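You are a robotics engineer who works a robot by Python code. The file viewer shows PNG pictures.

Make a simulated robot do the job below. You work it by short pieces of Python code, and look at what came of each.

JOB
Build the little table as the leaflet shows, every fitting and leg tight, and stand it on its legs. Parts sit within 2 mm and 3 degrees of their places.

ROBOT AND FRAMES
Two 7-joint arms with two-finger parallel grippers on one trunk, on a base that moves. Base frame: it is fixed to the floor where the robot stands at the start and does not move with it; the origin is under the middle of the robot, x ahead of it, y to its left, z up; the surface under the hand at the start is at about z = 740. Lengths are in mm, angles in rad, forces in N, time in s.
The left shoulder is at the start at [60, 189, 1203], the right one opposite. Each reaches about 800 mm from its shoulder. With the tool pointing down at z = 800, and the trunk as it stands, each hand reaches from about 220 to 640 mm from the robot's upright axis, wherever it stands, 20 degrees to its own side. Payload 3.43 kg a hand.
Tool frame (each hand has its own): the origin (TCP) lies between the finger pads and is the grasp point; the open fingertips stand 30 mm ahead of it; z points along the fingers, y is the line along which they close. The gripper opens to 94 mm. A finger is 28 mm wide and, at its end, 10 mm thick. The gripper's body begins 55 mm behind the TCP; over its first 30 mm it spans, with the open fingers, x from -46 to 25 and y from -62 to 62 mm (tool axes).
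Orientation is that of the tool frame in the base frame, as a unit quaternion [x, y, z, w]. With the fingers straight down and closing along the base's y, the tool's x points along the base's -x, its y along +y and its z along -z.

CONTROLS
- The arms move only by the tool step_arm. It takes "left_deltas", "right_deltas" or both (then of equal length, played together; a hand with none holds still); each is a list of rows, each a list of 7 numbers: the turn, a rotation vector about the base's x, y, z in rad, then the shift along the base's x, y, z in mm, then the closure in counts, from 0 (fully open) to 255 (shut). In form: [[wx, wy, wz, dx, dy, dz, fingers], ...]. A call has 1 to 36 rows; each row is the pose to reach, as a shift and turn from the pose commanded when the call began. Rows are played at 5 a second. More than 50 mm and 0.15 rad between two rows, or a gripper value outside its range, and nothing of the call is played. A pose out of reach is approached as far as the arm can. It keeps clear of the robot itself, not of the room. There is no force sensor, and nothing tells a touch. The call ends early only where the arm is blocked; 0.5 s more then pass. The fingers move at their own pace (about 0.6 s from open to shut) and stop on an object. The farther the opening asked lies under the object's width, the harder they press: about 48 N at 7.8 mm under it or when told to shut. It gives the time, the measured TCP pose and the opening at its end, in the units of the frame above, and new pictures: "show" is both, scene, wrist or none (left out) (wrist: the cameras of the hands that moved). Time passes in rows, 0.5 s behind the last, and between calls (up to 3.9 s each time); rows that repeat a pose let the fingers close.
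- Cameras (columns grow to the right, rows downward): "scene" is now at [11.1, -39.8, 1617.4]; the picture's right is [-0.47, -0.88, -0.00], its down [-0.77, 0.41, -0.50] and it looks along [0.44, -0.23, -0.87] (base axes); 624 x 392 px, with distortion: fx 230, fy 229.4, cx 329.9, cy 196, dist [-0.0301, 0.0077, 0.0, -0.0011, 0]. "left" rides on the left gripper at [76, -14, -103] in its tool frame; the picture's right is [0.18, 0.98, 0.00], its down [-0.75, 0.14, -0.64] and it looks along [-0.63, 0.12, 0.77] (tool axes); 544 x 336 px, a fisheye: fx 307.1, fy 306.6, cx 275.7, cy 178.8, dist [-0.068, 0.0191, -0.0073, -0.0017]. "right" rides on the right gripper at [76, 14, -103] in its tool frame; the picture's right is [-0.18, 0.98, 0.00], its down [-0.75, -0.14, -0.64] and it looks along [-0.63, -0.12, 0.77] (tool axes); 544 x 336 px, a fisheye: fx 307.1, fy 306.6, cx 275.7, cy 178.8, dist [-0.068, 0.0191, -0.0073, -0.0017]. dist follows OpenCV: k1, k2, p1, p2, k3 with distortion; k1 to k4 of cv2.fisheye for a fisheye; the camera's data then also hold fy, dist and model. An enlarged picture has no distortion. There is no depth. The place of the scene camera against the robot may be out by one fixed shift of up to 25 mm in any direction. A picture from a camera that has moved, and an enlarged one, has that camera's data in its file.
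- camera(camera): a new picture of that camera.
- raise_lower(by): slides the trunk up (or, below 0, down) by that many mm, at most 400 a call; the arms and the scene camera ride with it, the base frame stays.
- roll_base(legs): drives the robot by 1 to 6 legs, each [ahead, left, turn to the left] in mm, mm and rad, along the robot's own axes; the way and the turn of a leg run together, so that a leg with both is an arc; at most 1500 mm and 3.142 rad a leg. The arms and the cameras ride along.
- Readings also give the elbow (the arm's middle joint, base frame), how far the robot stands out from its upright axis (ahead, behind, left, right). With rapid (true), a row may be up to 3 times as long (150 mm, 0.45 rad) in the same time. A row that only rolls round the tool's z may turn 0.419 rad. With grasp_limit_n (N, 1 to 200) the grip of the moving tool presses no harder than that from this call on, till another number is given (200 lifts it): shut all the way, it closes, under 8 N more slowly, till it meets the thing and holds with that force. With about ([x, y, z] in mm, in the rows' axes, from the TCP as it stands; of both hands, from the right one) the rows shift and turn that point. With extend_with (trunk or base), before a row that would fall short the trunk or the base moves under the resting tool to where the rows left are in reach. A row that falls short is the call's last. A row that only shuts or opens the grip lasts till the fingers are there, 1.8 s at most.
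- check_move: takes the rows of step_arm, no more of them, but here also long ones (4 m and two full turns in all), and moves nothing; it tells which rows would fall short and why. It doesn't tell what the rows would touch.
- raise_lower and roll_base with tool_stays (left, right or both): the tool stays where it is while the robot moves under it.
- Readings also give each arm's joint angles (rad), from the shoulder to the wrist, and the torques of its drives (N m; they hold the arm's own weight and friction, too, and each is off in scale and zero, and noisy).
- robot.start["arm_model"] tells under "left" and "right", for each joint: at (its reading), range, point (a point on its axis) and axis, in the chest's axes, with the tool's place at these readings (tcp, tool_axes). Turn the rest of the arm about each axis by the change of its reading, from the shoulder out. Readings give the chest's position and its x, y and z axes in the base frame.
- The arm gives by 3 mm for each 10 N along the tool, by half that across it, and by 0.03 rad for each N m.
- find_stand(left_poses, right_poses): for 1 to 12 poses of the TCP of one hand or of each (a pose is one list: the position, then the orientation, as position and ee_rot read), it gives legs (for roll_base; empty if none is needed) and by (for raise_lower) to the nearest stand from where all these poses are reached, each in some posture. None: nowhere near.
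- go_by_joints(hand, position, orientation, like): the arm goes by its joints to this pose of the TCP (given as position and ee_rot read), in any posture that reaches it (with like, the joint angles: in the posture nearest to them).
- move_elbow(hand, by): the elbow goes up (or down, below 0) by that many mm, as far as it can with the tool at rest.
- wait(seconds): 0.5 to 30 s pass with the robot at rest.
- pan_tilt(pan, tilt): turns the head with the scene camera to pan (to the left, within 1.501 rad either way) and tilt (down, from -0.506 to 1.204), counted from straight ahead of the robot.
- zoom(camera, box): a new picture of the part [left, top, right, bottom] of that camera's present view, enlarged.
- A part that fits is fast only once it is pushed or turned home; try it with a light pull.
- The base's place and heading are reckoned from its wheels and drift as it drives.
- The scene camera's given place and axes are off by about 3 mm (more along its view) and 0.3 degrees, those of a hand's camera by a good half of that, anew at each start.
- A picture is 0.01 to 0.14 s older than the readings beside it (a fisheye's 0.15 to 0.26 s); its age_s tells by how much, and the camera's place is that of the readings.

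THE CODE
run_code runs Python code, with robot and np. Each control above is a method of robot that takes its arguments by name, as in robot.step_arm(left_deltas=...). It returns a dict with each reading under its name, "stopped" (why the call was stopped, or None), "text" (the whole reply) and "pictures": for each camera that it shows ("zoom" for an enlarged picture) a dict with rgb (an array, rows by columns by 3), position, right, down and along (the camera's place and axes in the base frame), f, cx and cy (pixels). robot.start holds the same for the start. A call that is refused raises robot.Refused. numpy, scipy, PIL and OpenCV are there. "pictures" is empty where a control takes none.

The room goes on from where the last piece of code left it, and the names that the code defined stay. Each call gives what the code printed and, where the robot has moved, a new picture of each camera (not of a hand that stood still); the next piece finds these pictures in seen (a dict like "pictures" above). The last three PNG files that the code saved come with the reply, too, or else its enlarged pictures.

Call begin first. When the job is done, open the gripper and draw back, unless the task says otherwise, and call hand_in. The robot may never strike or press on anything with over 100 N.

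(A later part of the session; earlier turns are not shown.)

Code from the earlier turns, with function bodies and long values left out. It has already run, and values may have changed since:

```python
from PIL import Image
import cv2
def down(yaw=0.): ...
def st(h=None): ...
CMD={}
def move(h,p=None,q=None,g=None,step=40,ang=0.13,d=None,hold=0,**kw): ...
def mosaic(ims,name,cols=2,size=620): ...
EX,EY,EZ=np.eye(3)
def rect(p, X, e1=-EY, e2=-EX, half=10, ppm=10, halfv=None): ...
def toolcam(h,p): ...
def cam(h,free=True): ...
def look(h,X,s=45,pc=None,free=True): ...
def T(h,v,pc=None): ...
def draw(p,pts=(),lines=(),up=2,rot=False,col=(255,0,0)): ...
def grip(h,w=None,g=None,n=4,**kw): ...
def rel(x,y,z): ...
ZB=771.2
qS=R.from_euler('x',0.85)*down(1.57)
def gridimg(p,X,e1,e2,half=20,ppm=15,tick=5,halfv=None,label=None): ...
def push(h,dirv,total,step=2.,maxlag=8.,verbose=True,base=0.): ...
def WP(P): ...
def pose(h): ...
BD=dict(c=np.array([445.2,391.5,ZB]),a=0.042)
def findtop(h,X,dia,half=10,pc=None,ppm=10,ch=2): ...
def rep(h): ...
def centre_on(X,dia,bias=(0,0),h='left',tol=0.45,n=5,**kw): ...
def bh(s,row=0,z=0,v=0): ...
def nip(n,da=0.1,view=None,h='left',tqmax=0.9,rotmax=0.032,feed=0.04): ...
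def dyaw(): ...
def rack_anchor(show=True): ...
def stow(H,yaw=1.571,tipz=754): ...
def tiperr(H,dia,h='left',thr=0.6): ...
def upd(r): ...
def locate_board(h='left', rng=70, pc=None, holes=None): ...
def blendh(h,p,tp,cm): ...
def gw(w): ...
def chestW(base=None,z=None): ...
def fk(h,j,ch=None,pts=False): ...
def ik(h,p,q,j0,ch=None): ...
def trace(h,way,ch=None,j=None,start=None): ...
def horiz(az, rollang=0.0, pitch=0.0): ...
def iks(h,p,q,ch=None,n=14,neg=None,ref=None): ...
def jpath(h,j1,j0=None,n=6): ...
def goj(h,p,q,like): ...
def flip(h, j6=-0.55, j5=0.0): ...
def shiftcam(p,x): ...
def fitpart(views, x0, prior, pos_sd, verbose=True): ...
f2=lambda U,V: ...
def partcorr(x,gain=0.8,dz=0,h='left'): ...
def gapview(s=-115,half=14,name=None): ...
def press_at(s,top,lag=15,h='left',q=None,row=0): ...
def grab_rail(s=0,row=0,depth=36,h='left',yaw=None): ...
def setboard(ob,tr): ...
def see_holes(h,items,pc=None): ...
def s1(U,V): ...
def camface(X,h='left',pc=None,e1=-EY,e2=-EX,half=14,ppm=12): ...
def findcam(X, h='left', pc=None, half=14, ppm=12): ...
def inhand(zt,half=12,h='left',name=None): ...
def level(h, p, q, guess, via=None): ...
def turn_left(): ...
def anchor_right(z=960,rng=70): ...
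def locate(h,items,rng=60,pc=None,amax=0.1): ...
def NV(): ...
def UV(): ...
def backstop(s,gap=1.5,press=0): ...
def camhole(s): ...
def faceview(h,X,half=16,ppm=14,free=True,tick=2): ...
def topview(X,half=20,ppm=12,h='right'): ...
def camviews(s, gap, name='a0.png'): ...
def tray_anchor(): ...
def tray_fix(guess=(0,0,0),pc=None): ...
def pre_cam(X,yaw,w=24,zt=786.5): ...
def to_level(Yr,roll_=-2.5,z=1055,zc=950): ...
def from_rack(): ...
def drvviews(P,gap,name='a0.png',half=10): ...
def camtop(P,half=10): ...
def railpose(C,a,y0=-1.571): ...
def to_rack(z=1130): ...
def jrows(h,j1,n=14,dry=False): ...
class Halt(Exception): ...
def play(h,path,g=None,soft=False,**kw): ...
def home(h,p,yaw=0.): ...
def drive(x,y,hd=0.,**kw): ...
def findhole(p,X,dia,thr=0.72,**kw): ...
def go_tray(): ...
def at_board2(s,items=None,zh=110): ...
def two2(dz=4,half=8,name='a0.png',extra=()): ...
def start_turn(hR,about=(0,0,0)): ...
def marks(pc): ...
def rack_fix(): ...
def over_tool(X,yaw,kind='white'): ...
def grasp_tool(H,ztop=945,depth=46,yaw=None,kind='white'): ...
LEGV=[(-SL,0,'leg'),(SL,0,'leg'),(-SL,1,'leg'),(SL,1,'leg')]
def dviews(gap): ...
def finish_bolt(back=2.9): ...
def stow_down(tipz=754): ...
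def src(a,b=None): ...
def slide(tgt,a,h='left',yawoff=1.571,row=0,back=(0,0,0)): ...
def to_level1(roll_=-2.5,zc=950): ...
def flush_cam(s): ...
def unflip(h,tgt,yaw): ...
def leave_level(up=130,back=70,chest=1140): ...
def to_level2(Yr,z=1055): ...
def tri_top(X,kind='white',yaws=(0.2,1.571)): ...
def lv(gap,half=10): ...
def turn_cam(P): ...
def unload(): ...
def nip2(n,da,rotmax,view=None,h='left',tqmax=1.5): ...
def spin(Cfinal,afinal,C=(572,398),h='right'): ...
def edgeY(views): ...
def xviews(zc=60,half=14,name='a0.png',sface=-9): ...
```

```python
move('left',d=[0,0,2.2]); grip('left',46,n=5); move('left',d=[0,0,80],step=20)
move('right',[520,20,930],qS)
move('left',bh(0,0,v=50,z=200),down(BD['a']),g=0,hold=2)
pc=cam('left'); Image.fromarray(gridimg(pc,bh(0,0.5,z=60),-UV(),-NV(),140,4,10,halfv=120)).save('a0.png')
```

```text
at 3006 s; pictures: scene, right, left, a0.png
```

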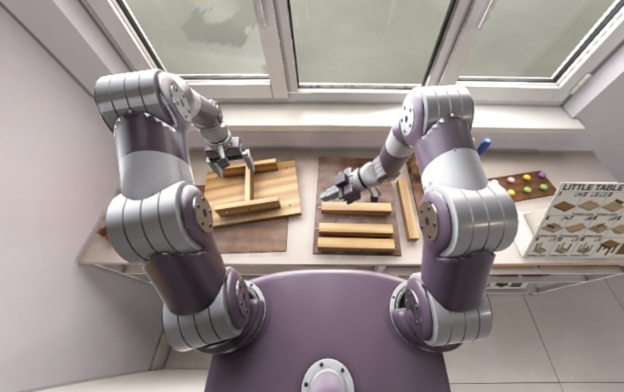

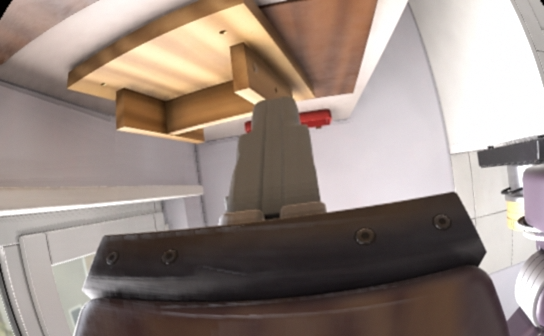

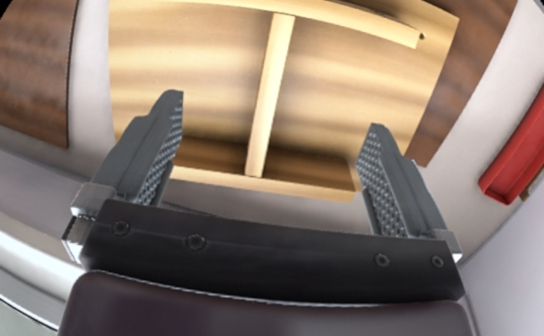

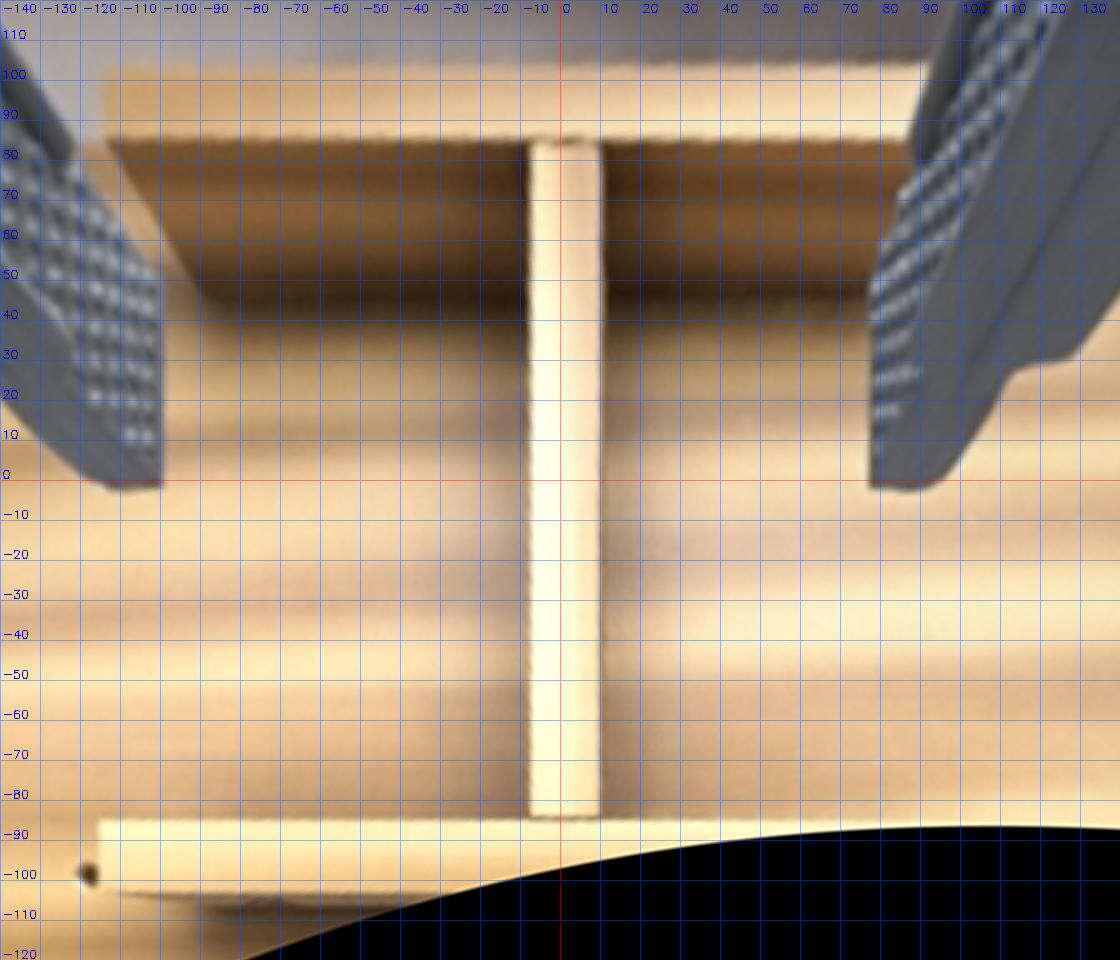

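```python
def xmeasure(h='left',rows=(0,1)):
    pc=cam(h); ims=[]
    for r in rows[::-1]:
        for s in (115,0,-115):
            X=bh(s,r,z=60,v=(9 if r==0 else -9) if s==0 else 0); z=look(h,X,45,pc)
            ims.append(gridimg(z,X,-UV(),-NV(),14,14,2,label='row %d s %d'%(r,s)) if z is not None else np.zeros((392,392,3),np.uint8))
    mosaic(ims,'a0.png',3,392)
move('left',bh(0,0,v=20,z=215),g=255,hold=4)
xmeasure()
```

```text
at 3007 s; pictures: scene, left, a0.png
```

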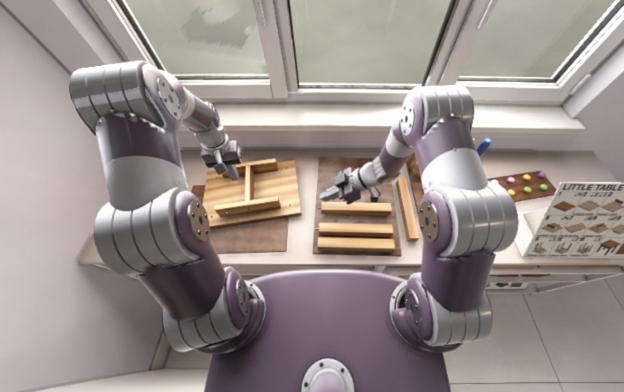

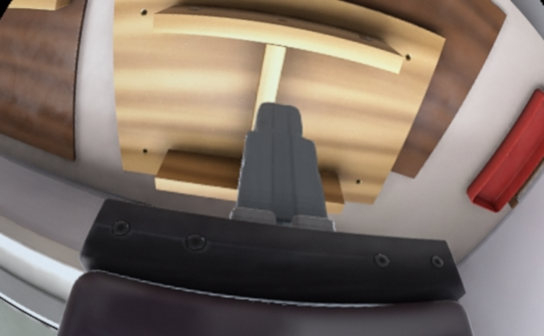

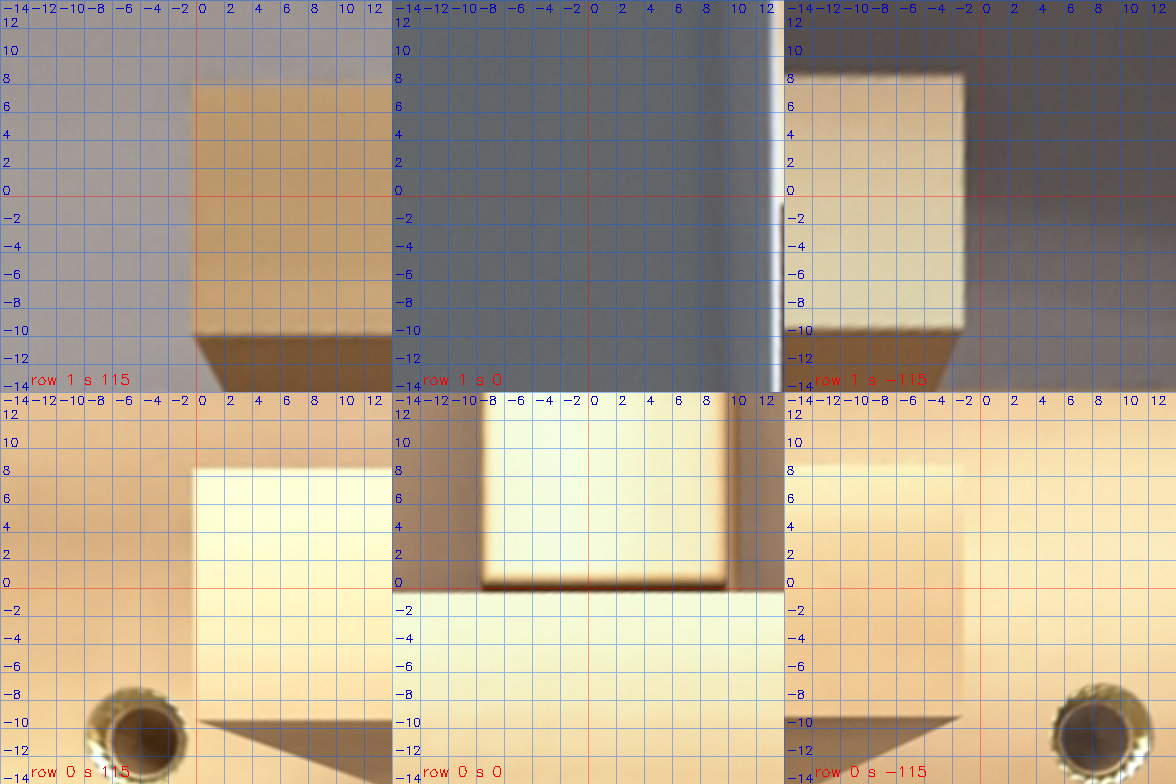

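```python
XP=np.array([637.3,338.5,821.0])+UV()*1.9
move('left',XP+[0,0,80],g=gw(44)); move('left',XP,step=12,hold=2); rep('left')
print(grip('left',g=255,n=6)); rep('left')
grip('left',44,n=5); move('left',d=[0,0,80],step=20)
move('left',bh(0,0,v=20,z=215),g=gw(70),hold=4)
xmeasure()
```

```text
p [639.4 340.3 822. ] err [ 2.4 -0.1  1. ] rot(tool) [2. 2. 4.] j7 -0.089 tq7 0.03 w 43.9
21.9
p [639.3 340.5 821.9] err [2.3 0.1 0.9] rot(tool) [ 1.  4. -4.] j7 -0.082 tq7 0.01 w 21.9
at 3017 s; pictures: scene, left, a0.png
```

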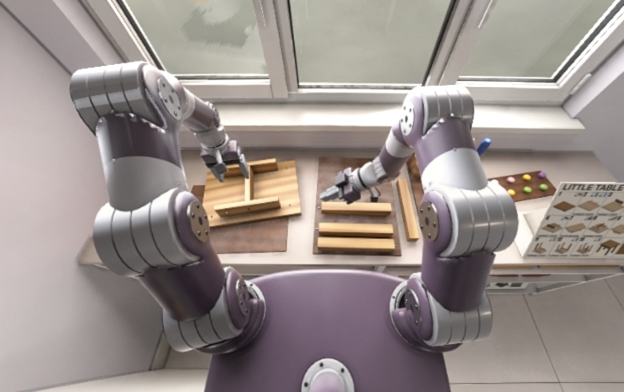

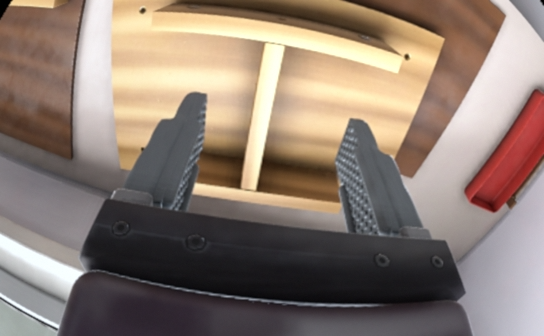

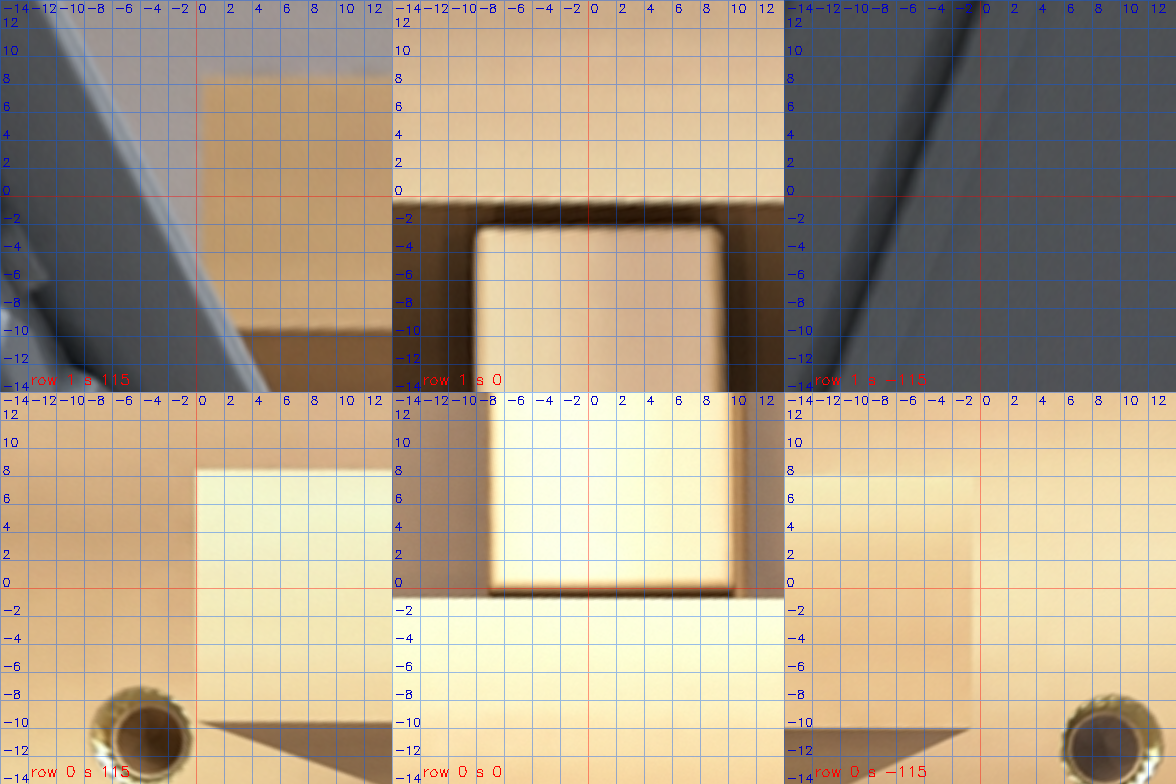

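```python
move('left',XP+[0,0,80],g=gw(44)); move('left',XP,step=12,hold=2); rep('left')
print(grip('left',g=255,n=6)); rep('left')
move('left',d=[0,0,2.5],hold=1); rep('left')
move('left',d=UV()*1.5,q=down(BD['a']-0.006),hold=2); rep('left')
move('left',d=[0,0,-3.5],step=1.5,hold=1); rep('left')
grip('left',27,n=4); grip('left',44,n=3); move('left',d=[0,0,80],step=20)
move('left',bh(0,0,v=20,z=215),down(BD['a']),g=gw(45),hold=4)
xmeasure()
```

```text
p [638.5 338.9 822.4] err [ 1.6 -1.5  1.4] rot(tool) [-8.  3. -6.] j7 -0.066 tq7 0.02 w 43.9
21.8
p [638.1 338.6 822.1] err [ 1.2 -1.7  1.1] rot(tool) [-6. -1. -2.] j7 -0.068 tq7 0.0 w 21.8
p [639.5 339.3 823.2] err [ 2.5 -1.1 -0.3] rot(tool) [-6.  1. -2.] j7 -0.072 tq7 0.0 w 21.8
p [638.8 341.2 824.2] err [ 2.1 -0.6  0.7] rot(tool) [-4.  3. -0.] j7 -0.084 tq7 -0.01 w 21.8
p [638.3 341.2 822.2] err [ 1.6 -0.7  2.2] rot(tool) [-4. -1. -0.] j7 -0.084 tq7 0.07 w 21.8
at 3028 s; pictures: scene, left, a0.png
```

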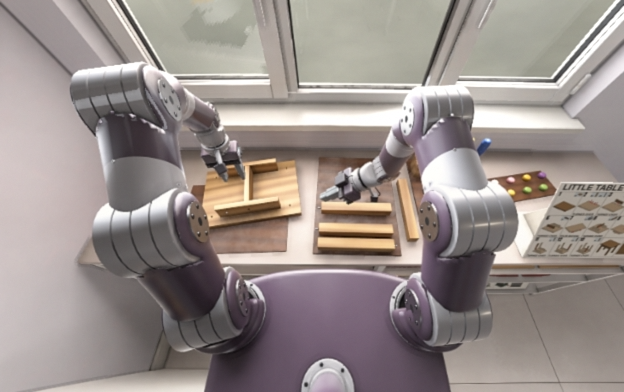

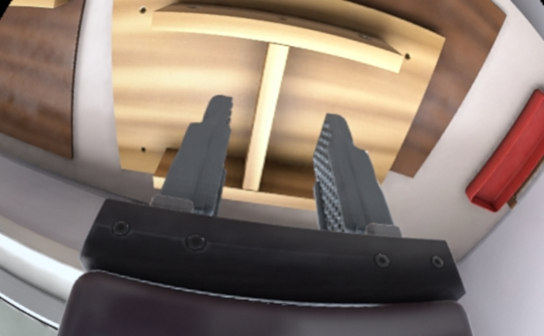

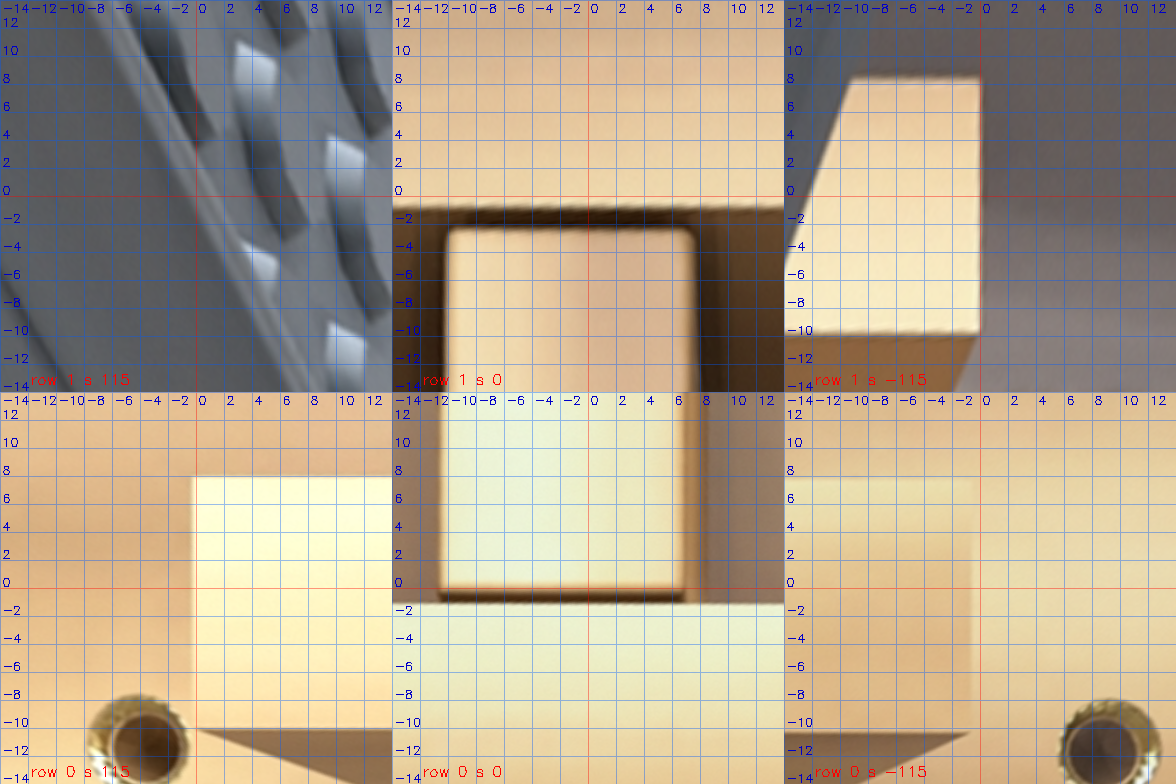

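```python
XN=np.array([637.3,338.5,805.0])-UV()*3.5
move('left',XN+[0,0,100],down(BD['a']),g=gw(48)); move('left',XN,step=12,hold=2); rep('left')
def xedges(zt,xs=(25,55)):
    out=[]; ims=[]
    for x in xs:
        X=np.array([x,0,zt]); z=toolcam('left',look('left',T('left',X),100,free=False))
        im=rect(z,X,-EY,EX,20,20,4).astype(np.float32); g=im.mean(2).mean(0); d=np.gradient(cv2.GaussianBlur(g[None],(0,0),3)[0])
        out.append(d); ims.append(gridimg(z,X,-EY,EX,20,20,2,halfv=6))
    return out,np.vstack(ims)
zt=pose('left')[0][2]-(ZB+59.2); d0,im0=xedges(zt); Image.fromarray(im0).save('a0.png')
```

```text
p [638.6 337.2 805.7] err [0.7 2.1 0.7] rot(tool) [-4.  1. -4.] j7 -0.065 tq7 0.05 w 47.6
at 3032 s; pictures: scene, left, a0.png
```

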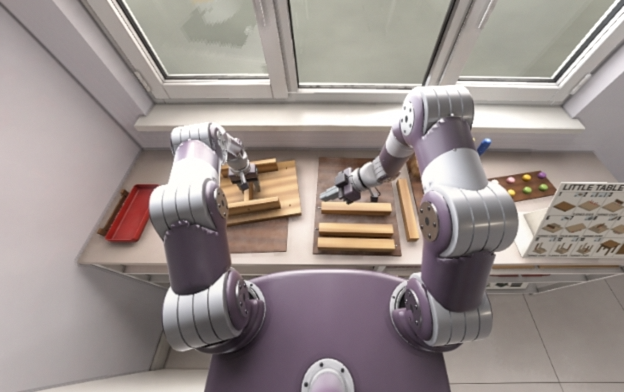

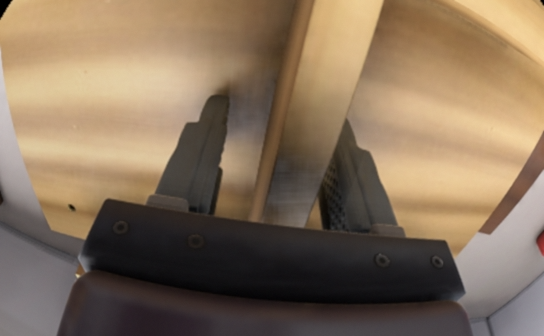

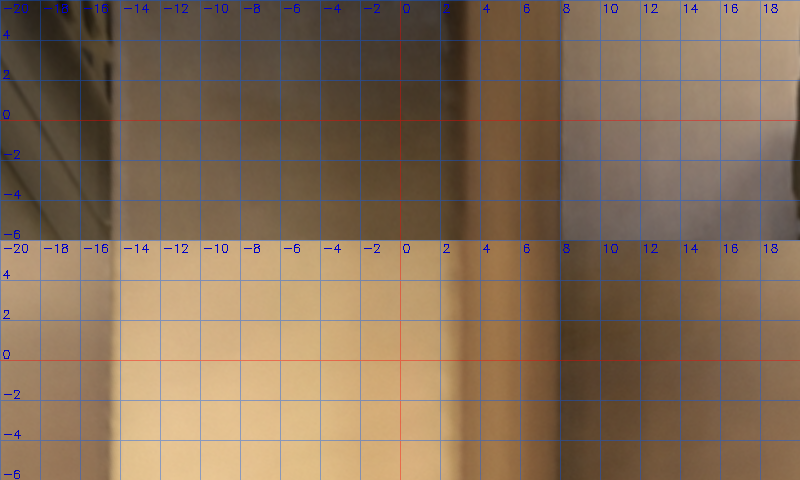

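```python
def xshift(d0,d1):
    out=[]
    for a,b_ in zip(d0,d1):
        sc=[(np.abs(a[80:650])*np.abs(np.roll(b_,-k)[80:650])).sum() for k in range(-20,70)]; out.append((np.argmax(sc)-20)/20)
    return out
for w in (34,32,31,30,29,28,27,26):
    ww=grip('left',w,n=6); d1,im1=xedges(zt); sh=xshift(d0,d1); print(w,ww,sh,pose('left')[0].round(1))
    if np.mean(sh)>1.1: break
Image.fromarray(np.vstack([im0,im1])).save('a0.png')
```

```text
34 33.8 [np.float64(-0.05), np.float64(-0.05)] [638.6 337.6 805.5]
32 31.9 [np.float64(0.9), np.float64(1.05)] [638.5 337.6 805.7]
31 31.9 [np.float64(0.9), np.float64(1.05)] [638.5 337.6 805.7]
30 29.9 [np.float64(2.4), np.float64(2.65)] [638.4 336.9 805.5]
at 3038 s; pictures: scene, left, a0.png
```

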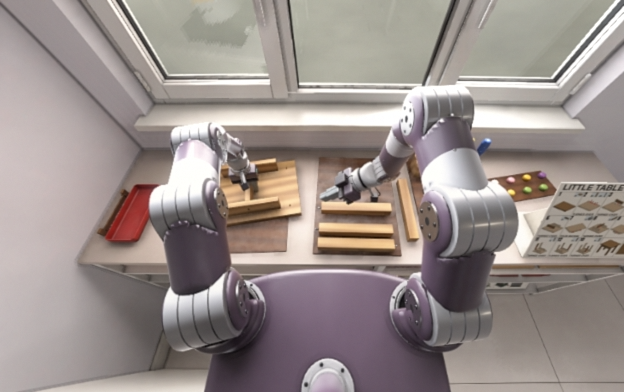

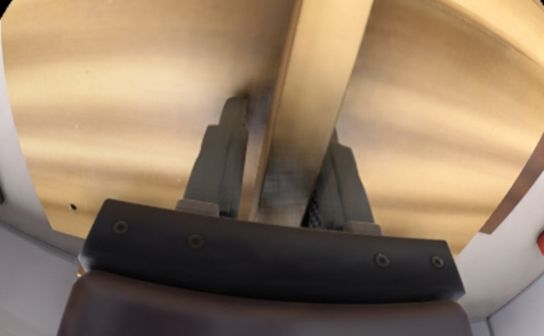

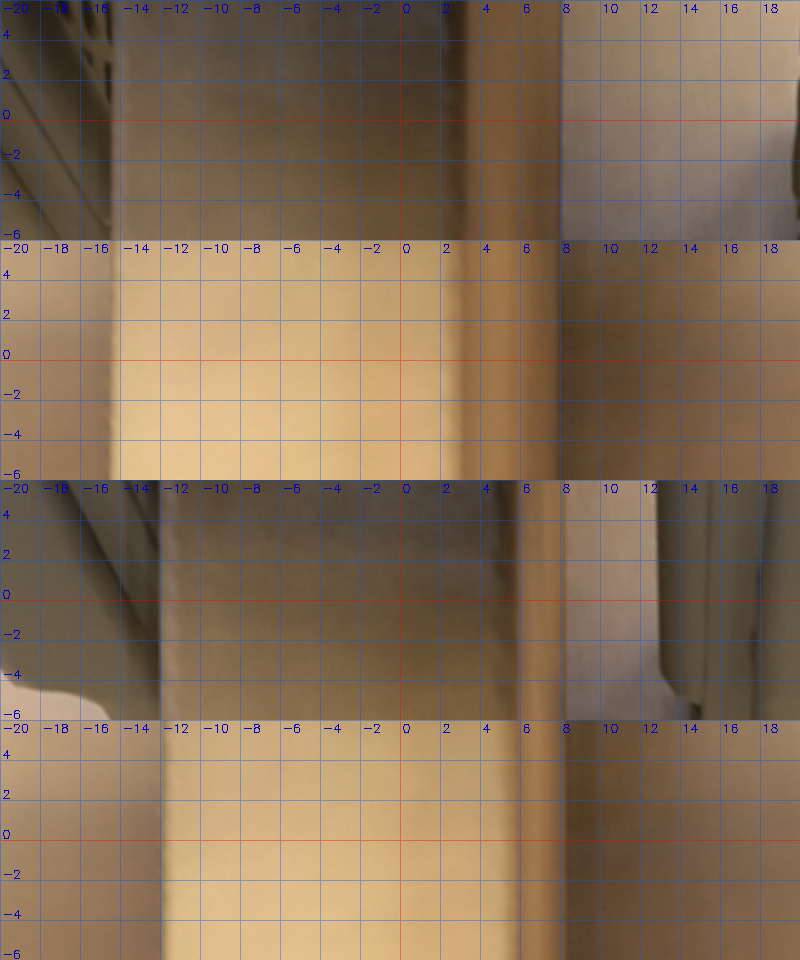

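```python
grip('left',36,n=6); d1,im1=xedges(zt); print(xshift(d0,d1),pose('left')[0])
Image.fromarray(np.vstack([im0,im1])).save('a0.png')
```

```text
[np.float64(1.15), np.float64(1.35)] [638.42 337.32 805.3 ]
at 3039 s; pictures: scene, left, a0.png
```

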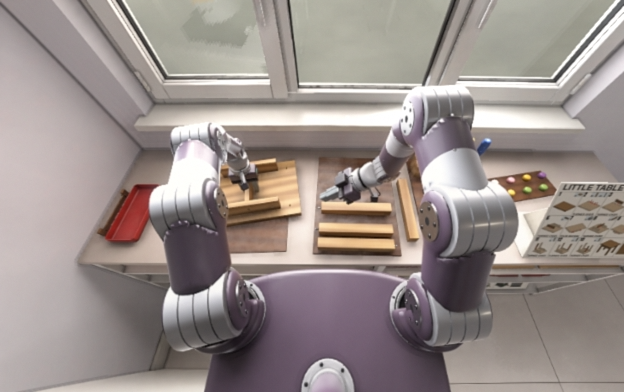

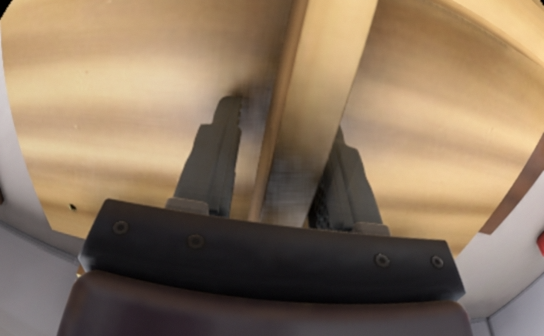

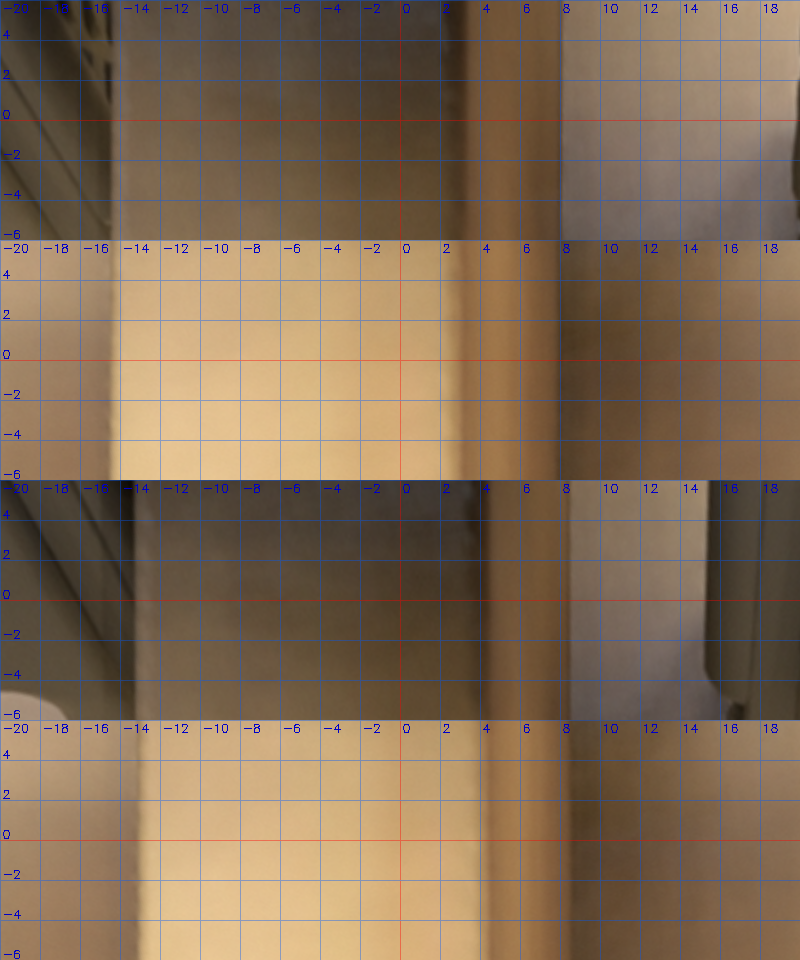

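```python
grip('left',48,n=3); move('left',d=[0,0,100],step=20)
move('left',bh(0,0,v=20,z=215),down(BD['a']),g=gw(45),hold=4)
xmeasure()
```

```text
at 3043 s; pictures: scene, left, a0.png
```

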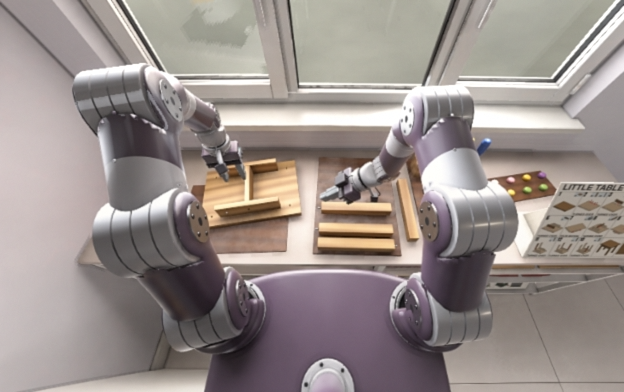

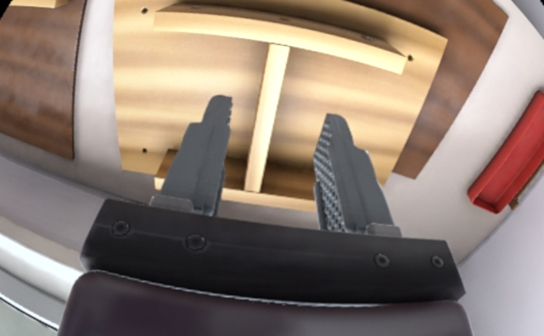

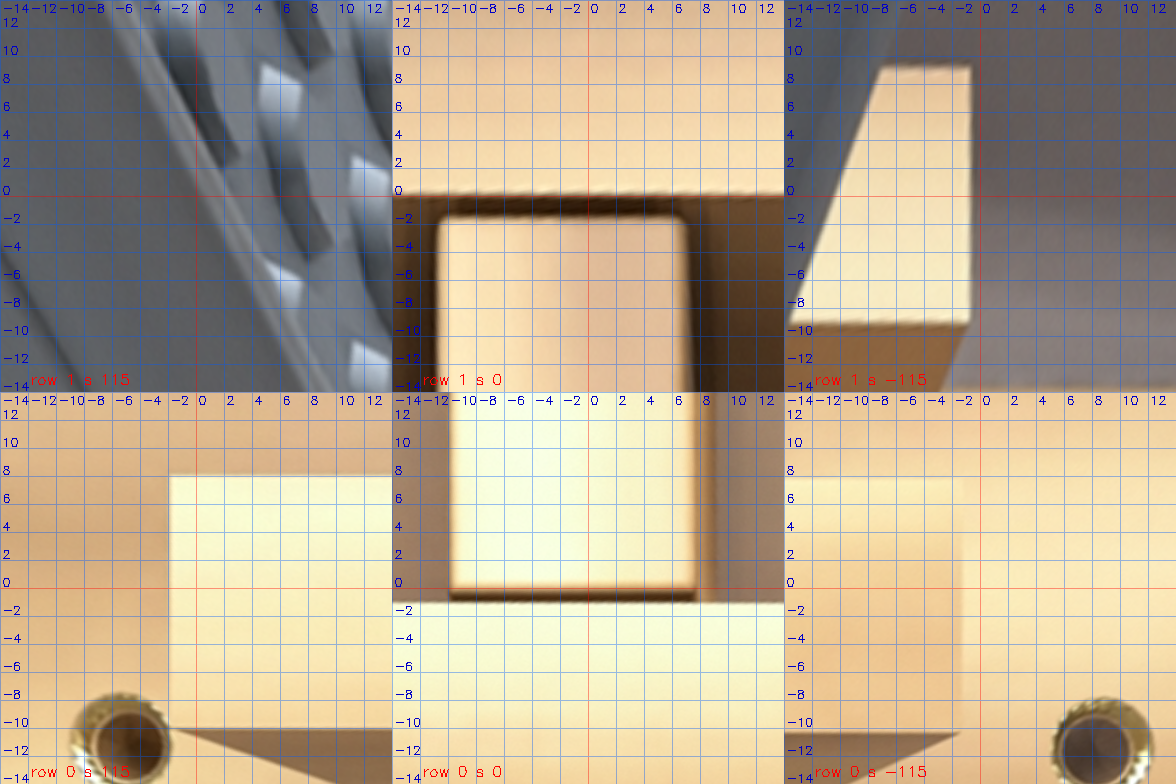

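```python
move('left',rel(400,250,1000),down(0))
home('right',rel(330,-300,980)); move('right',rel(170,-440,980),down(-0.7))
move('left',rel(400,200,930),down(0))
drive(70,-560,0)
move('left',(470,-430,870),down(0),g=0,hold=2); tray_fix(); st()
```

```text
right [0.396, 0.251, 0.328, 2.178, -0.002, 0.38, -0.389]
2 tray holes
reanchor: angle 0.0054 shift [ 8.8 -0.7] res 0.04 base [  73.28 -551.12    0.01]
left p [ 478.7 -429.6  871. ] x [-1.0, -0.004, -0.004] z [0.004, 0.001, -1.0] grip 93.8 j [-0.208, 0.476, 0.703, 1.653, -0.007, 0.307, 0.209]
right p [ 251.1 -988.2  980.9] x [-0.766, 0.643, 0.003] z [-0.002, 0.002, -1.0] grip 0.2 j [1.164, 0.199, 0.356, 2.224, 0.002, 0.367, -0.457]
base [73.279, -551.124, 0.005] chest z 1154.8 out [449.0, 246.0, 266.0, 493.0] t 3054.9 stopped None
at 3055 s; pictures: scene, right, left, 4771_zoom.png, 4772_zoom.png
```

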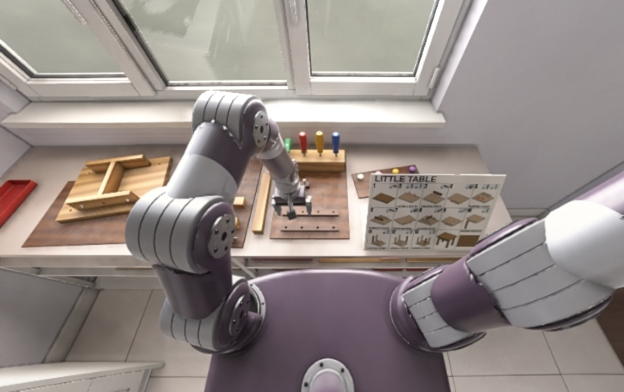

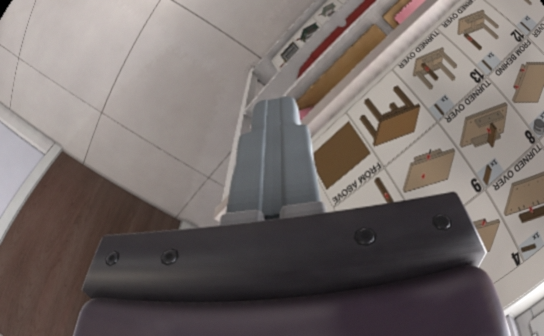

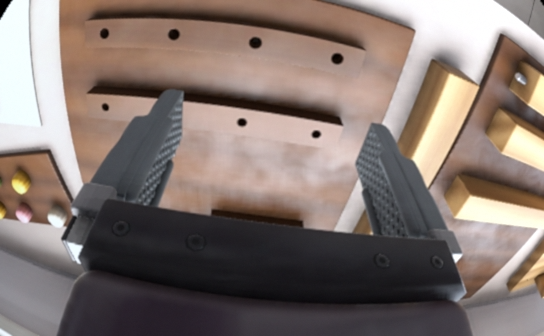

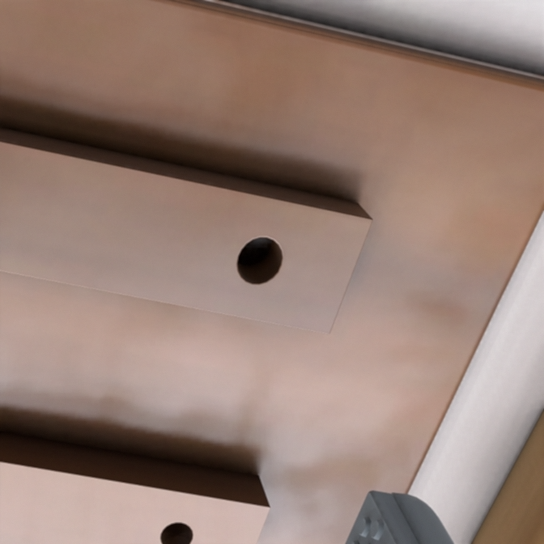

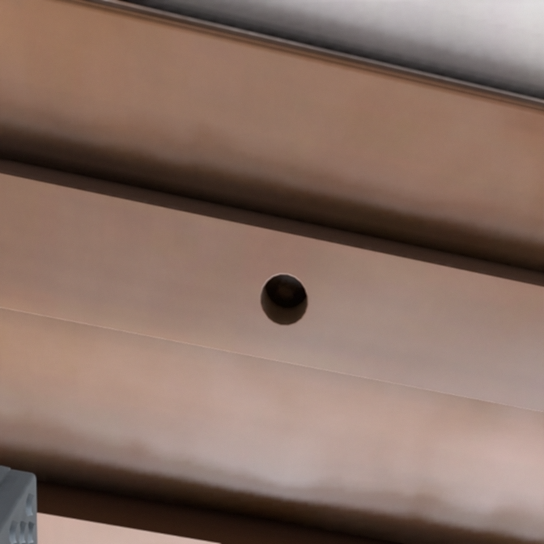

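```python
SX=np.array([653,-388,799.5]); views=[]; ims=[]
for P_ in ([610,-388,850],[658,-388,850]):
    move('left',P_,down(0),g=gw(60),hold=3); pc=cam('left'); z=look('left',SX+[0,0,-10],50,pc); views.append(z)
    ims.append(np.array(draw(z,[SX,SX*[1,1,0]+[0,0,771]],rot=True)))
    ims.append(gridimg(look('left',SX,45,pc),SX,-EY,-EX,12,20,2))
mosaic(ims,'a0.png',2,560)
```

```text
at 3058 s; pictures: scene, left, a0.png
```

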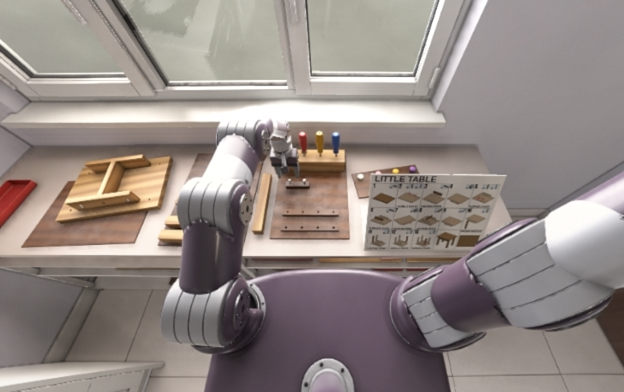

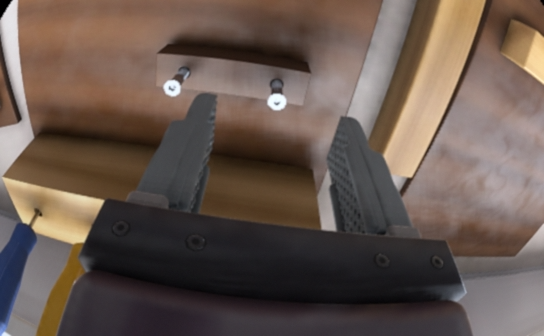

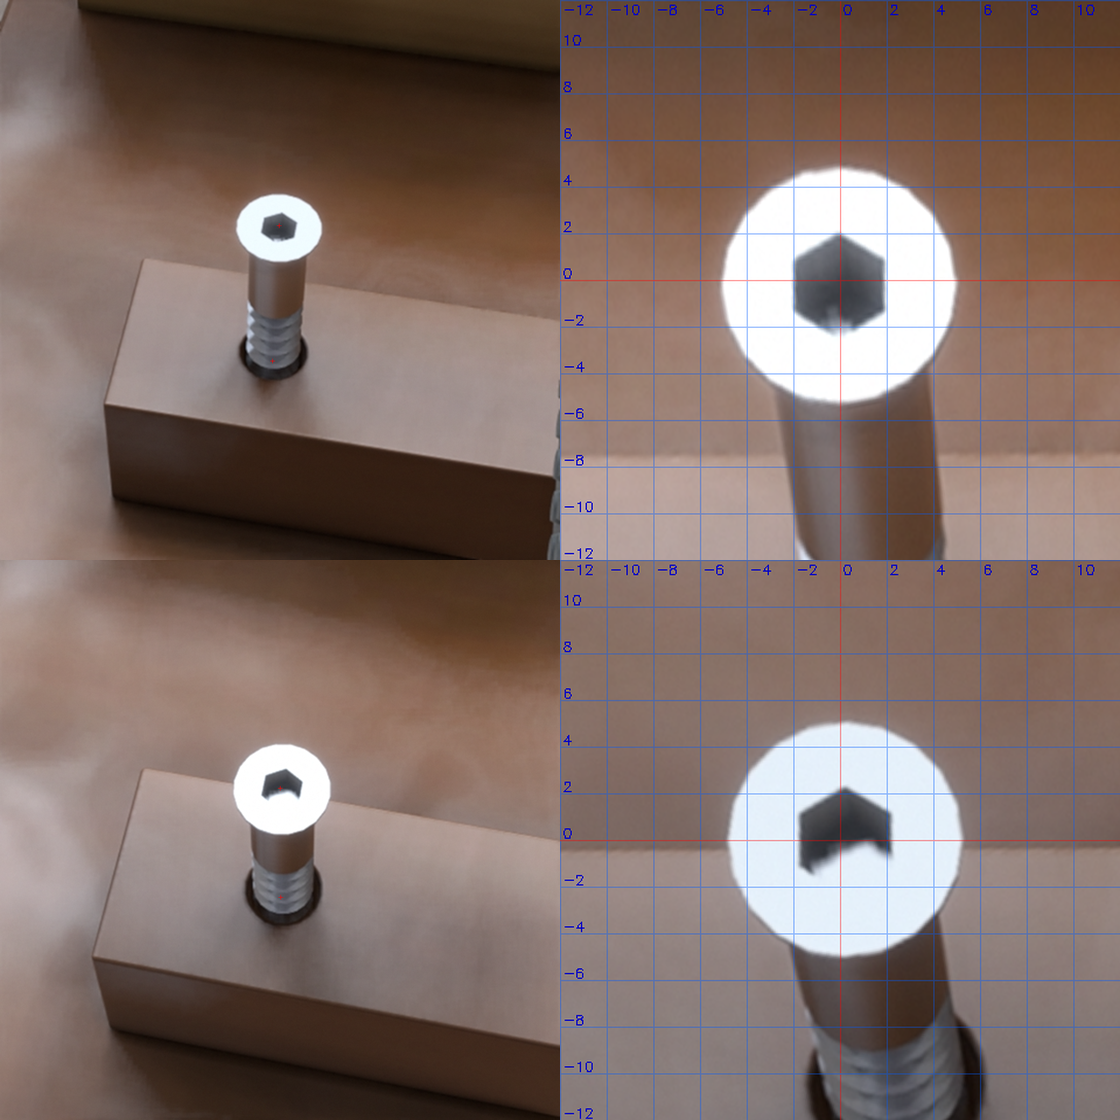

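```python
def pre_screw(SX,ztcp=820):
    move('left',[SX[0]+3,SX[1],SX[2]+50],down(0),g=gw(26),hold=3)
    P,im=findtop('left',SX,10); print('top',P)
    move('left',[P[0],P[1],SX[2]+36],step=15,hold=1)
    centre_on(P,10,tol=0.6,n=3)
    move('left',d=[0,0,ztcp-CMD['left'][0][2]],step=6,hold=2); rep('left')
    zt=pose('left')[0][2]-SX[2]; inhand(zt,half=16,name='a0.png'); return zt
zt=pre_screw(SX)
```

```text
top [ 651.95 -388.45  799.5 ]
centre err [1.4  1.06]
centre err [1.11 1.06]
centre err [ 0.32 -0.25]
p [ 653.2 -388.7  819.9] err [-1.  -2.1 -0.1] rot(tool) [-4. -1. -4.] j7 0.058 tq7 -0.01 w 25.9
at 3062 s; pictures: scene, left, a0.png
```

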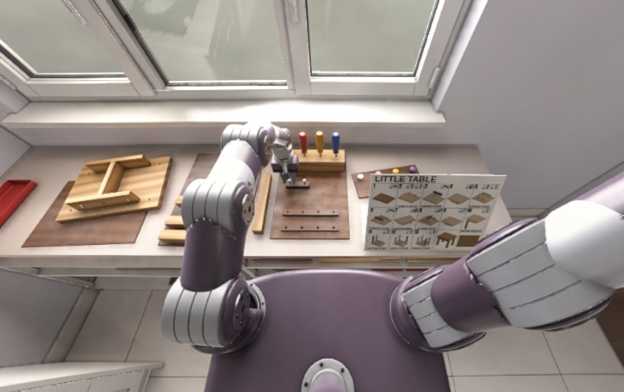

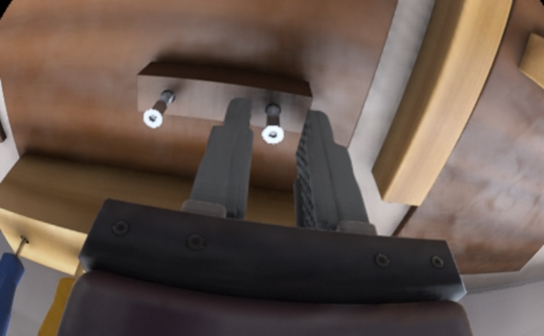

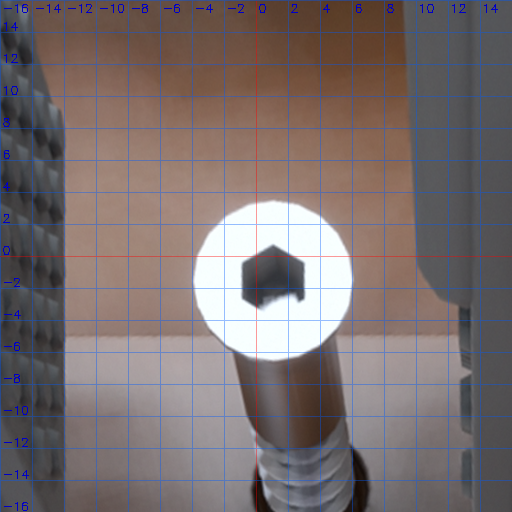

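```python
move('left',d=[-1.2,-0.8,0],hold=2); a=inhand(zt,half=16)
w=grip('left',g=255,n=6); print(w); rep('left'); b_=inhand(zt,half=16)
if not 7<w<11.5: raise Halt('grip')
move('left',d=[0,0,32],step=5); move('left',d=[0,0,30],step=15,hold=2); rep('left')
z=toolcam('left',look('left',T('left',[0,0,45]),60))
c=np.array(draw(z,[[0,0,zz] for zz in (20,30,40,50,60,70)],rot=True))
mosaic([a,b_,c],'a0.png',3,512)
```

```text
8.4
p [ 652.4 -388.9  819.6] err [-0.7 -1.6 -0.4] rot(tool) [-6.  2. -3.] j7 0.059 tq7 -0.06 w 8.4
p [ 653.3 -388.2  882.2] err [ 0.3 -0.8  0.2] rot(tool) [-6.  2. -3.] j7 0.059 tq7 -0.07 w 8.4
at 3067 s; pictures: scene, left, a0.png
```

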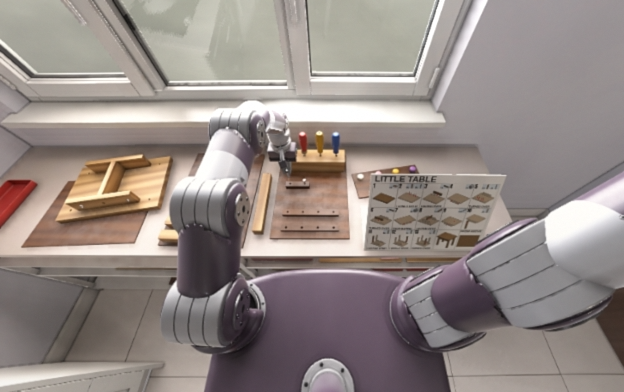

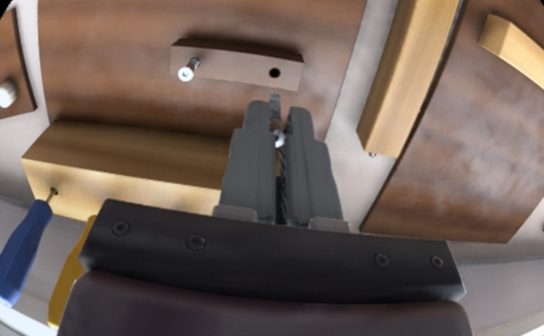

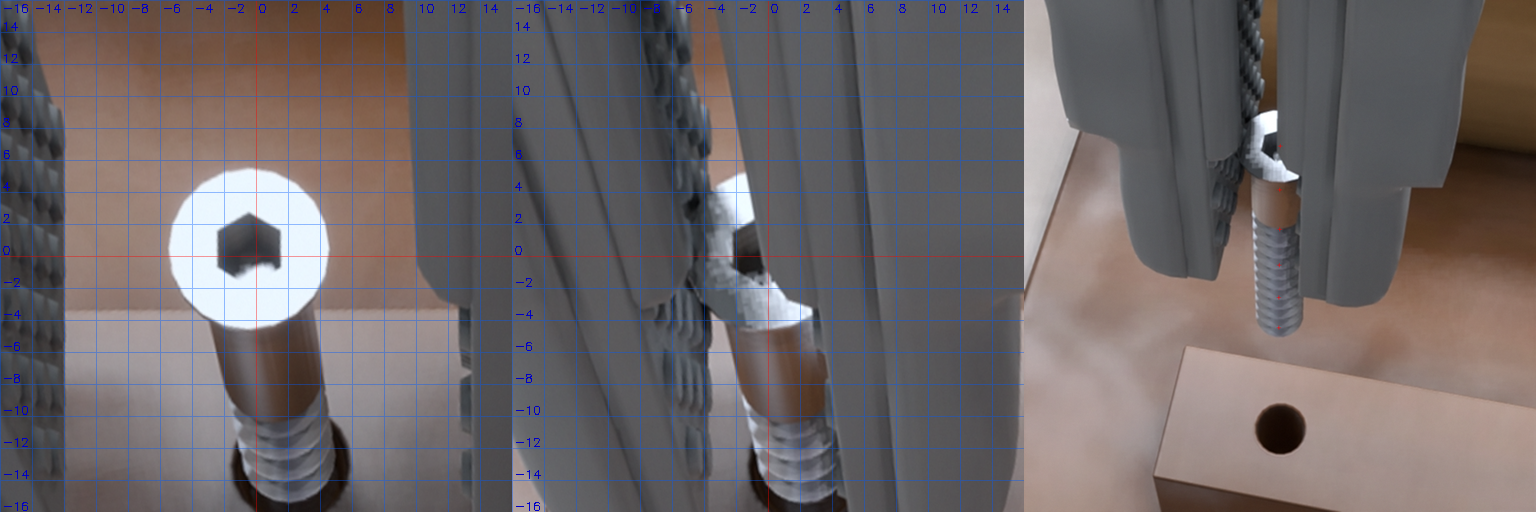

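```python
move('left',[520,-440,950],down(0)); move('left',rel(400,200,950),down(-0.6))
pc=to_level1(); ob,tr=locate('right',LEGV[:3],rng=60,amax=0.1,pc=pc); print(np.round(np.array(ob)-np.array(tr),1)); st()
Image.fromarray(gridimg(pc,bh(0,0.5),-UV(),-NV(),240,2.3,20,halfv=180)).save('a0.png')
```

```text
flip to [ 13. 220. 960.] [-0.38  0.25  0.96  1.96  0.   -1.09 -1.52] 0.0
every row is in reach
[-0.665, 0.709, 1.07, 1.344, -0.569, -1.559, -2.492]
coarse 105 -0.052 [ 18.  -16.5   0. ] 3 fine
[[ 14.7 -14.2   0. ]
 [ 25.2 -13.5   0. ]
 [ 15.5 -21.1   0. ]]
left p [257.8 219.4 940.2] x [-0.178, 0.57, 0.802] z [0.955, 0.296, 0.001] grip 8.4 j [-0.665, 0.707, 1.07, 1.346, -0.569, -1.559, -2.492]
right p [570.4 285.2 958.8] x [-0.995, -0.102, -0.0] z [0.001, -0.002, -1.0] grip 93.8 j [0.682, 0.812, 0.141, 1.384, -0.003, 0.801, 0.75]
base [59.894, -134.657, 1.538] chest z 1155.9 out [500.0, 264.0, 279.0, 549.0] t 3089.4 stopped None
at 3089 s; pictures: scene, right, left, n.png, a0.png
```

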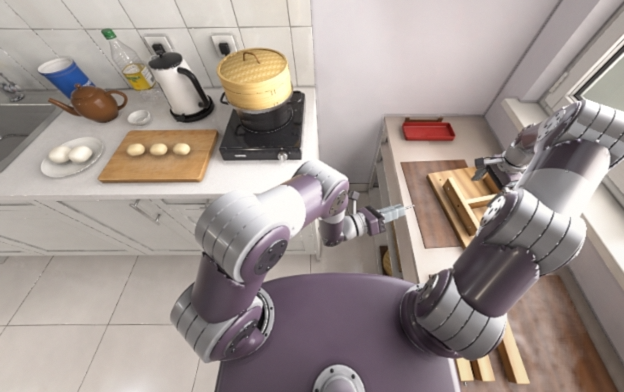

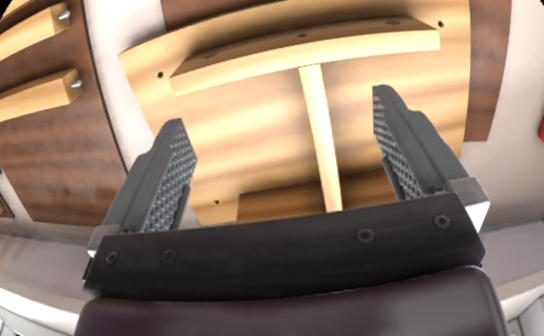

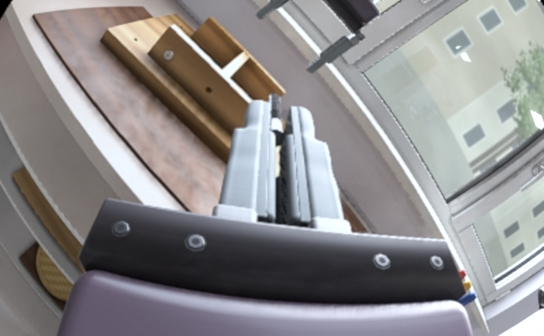

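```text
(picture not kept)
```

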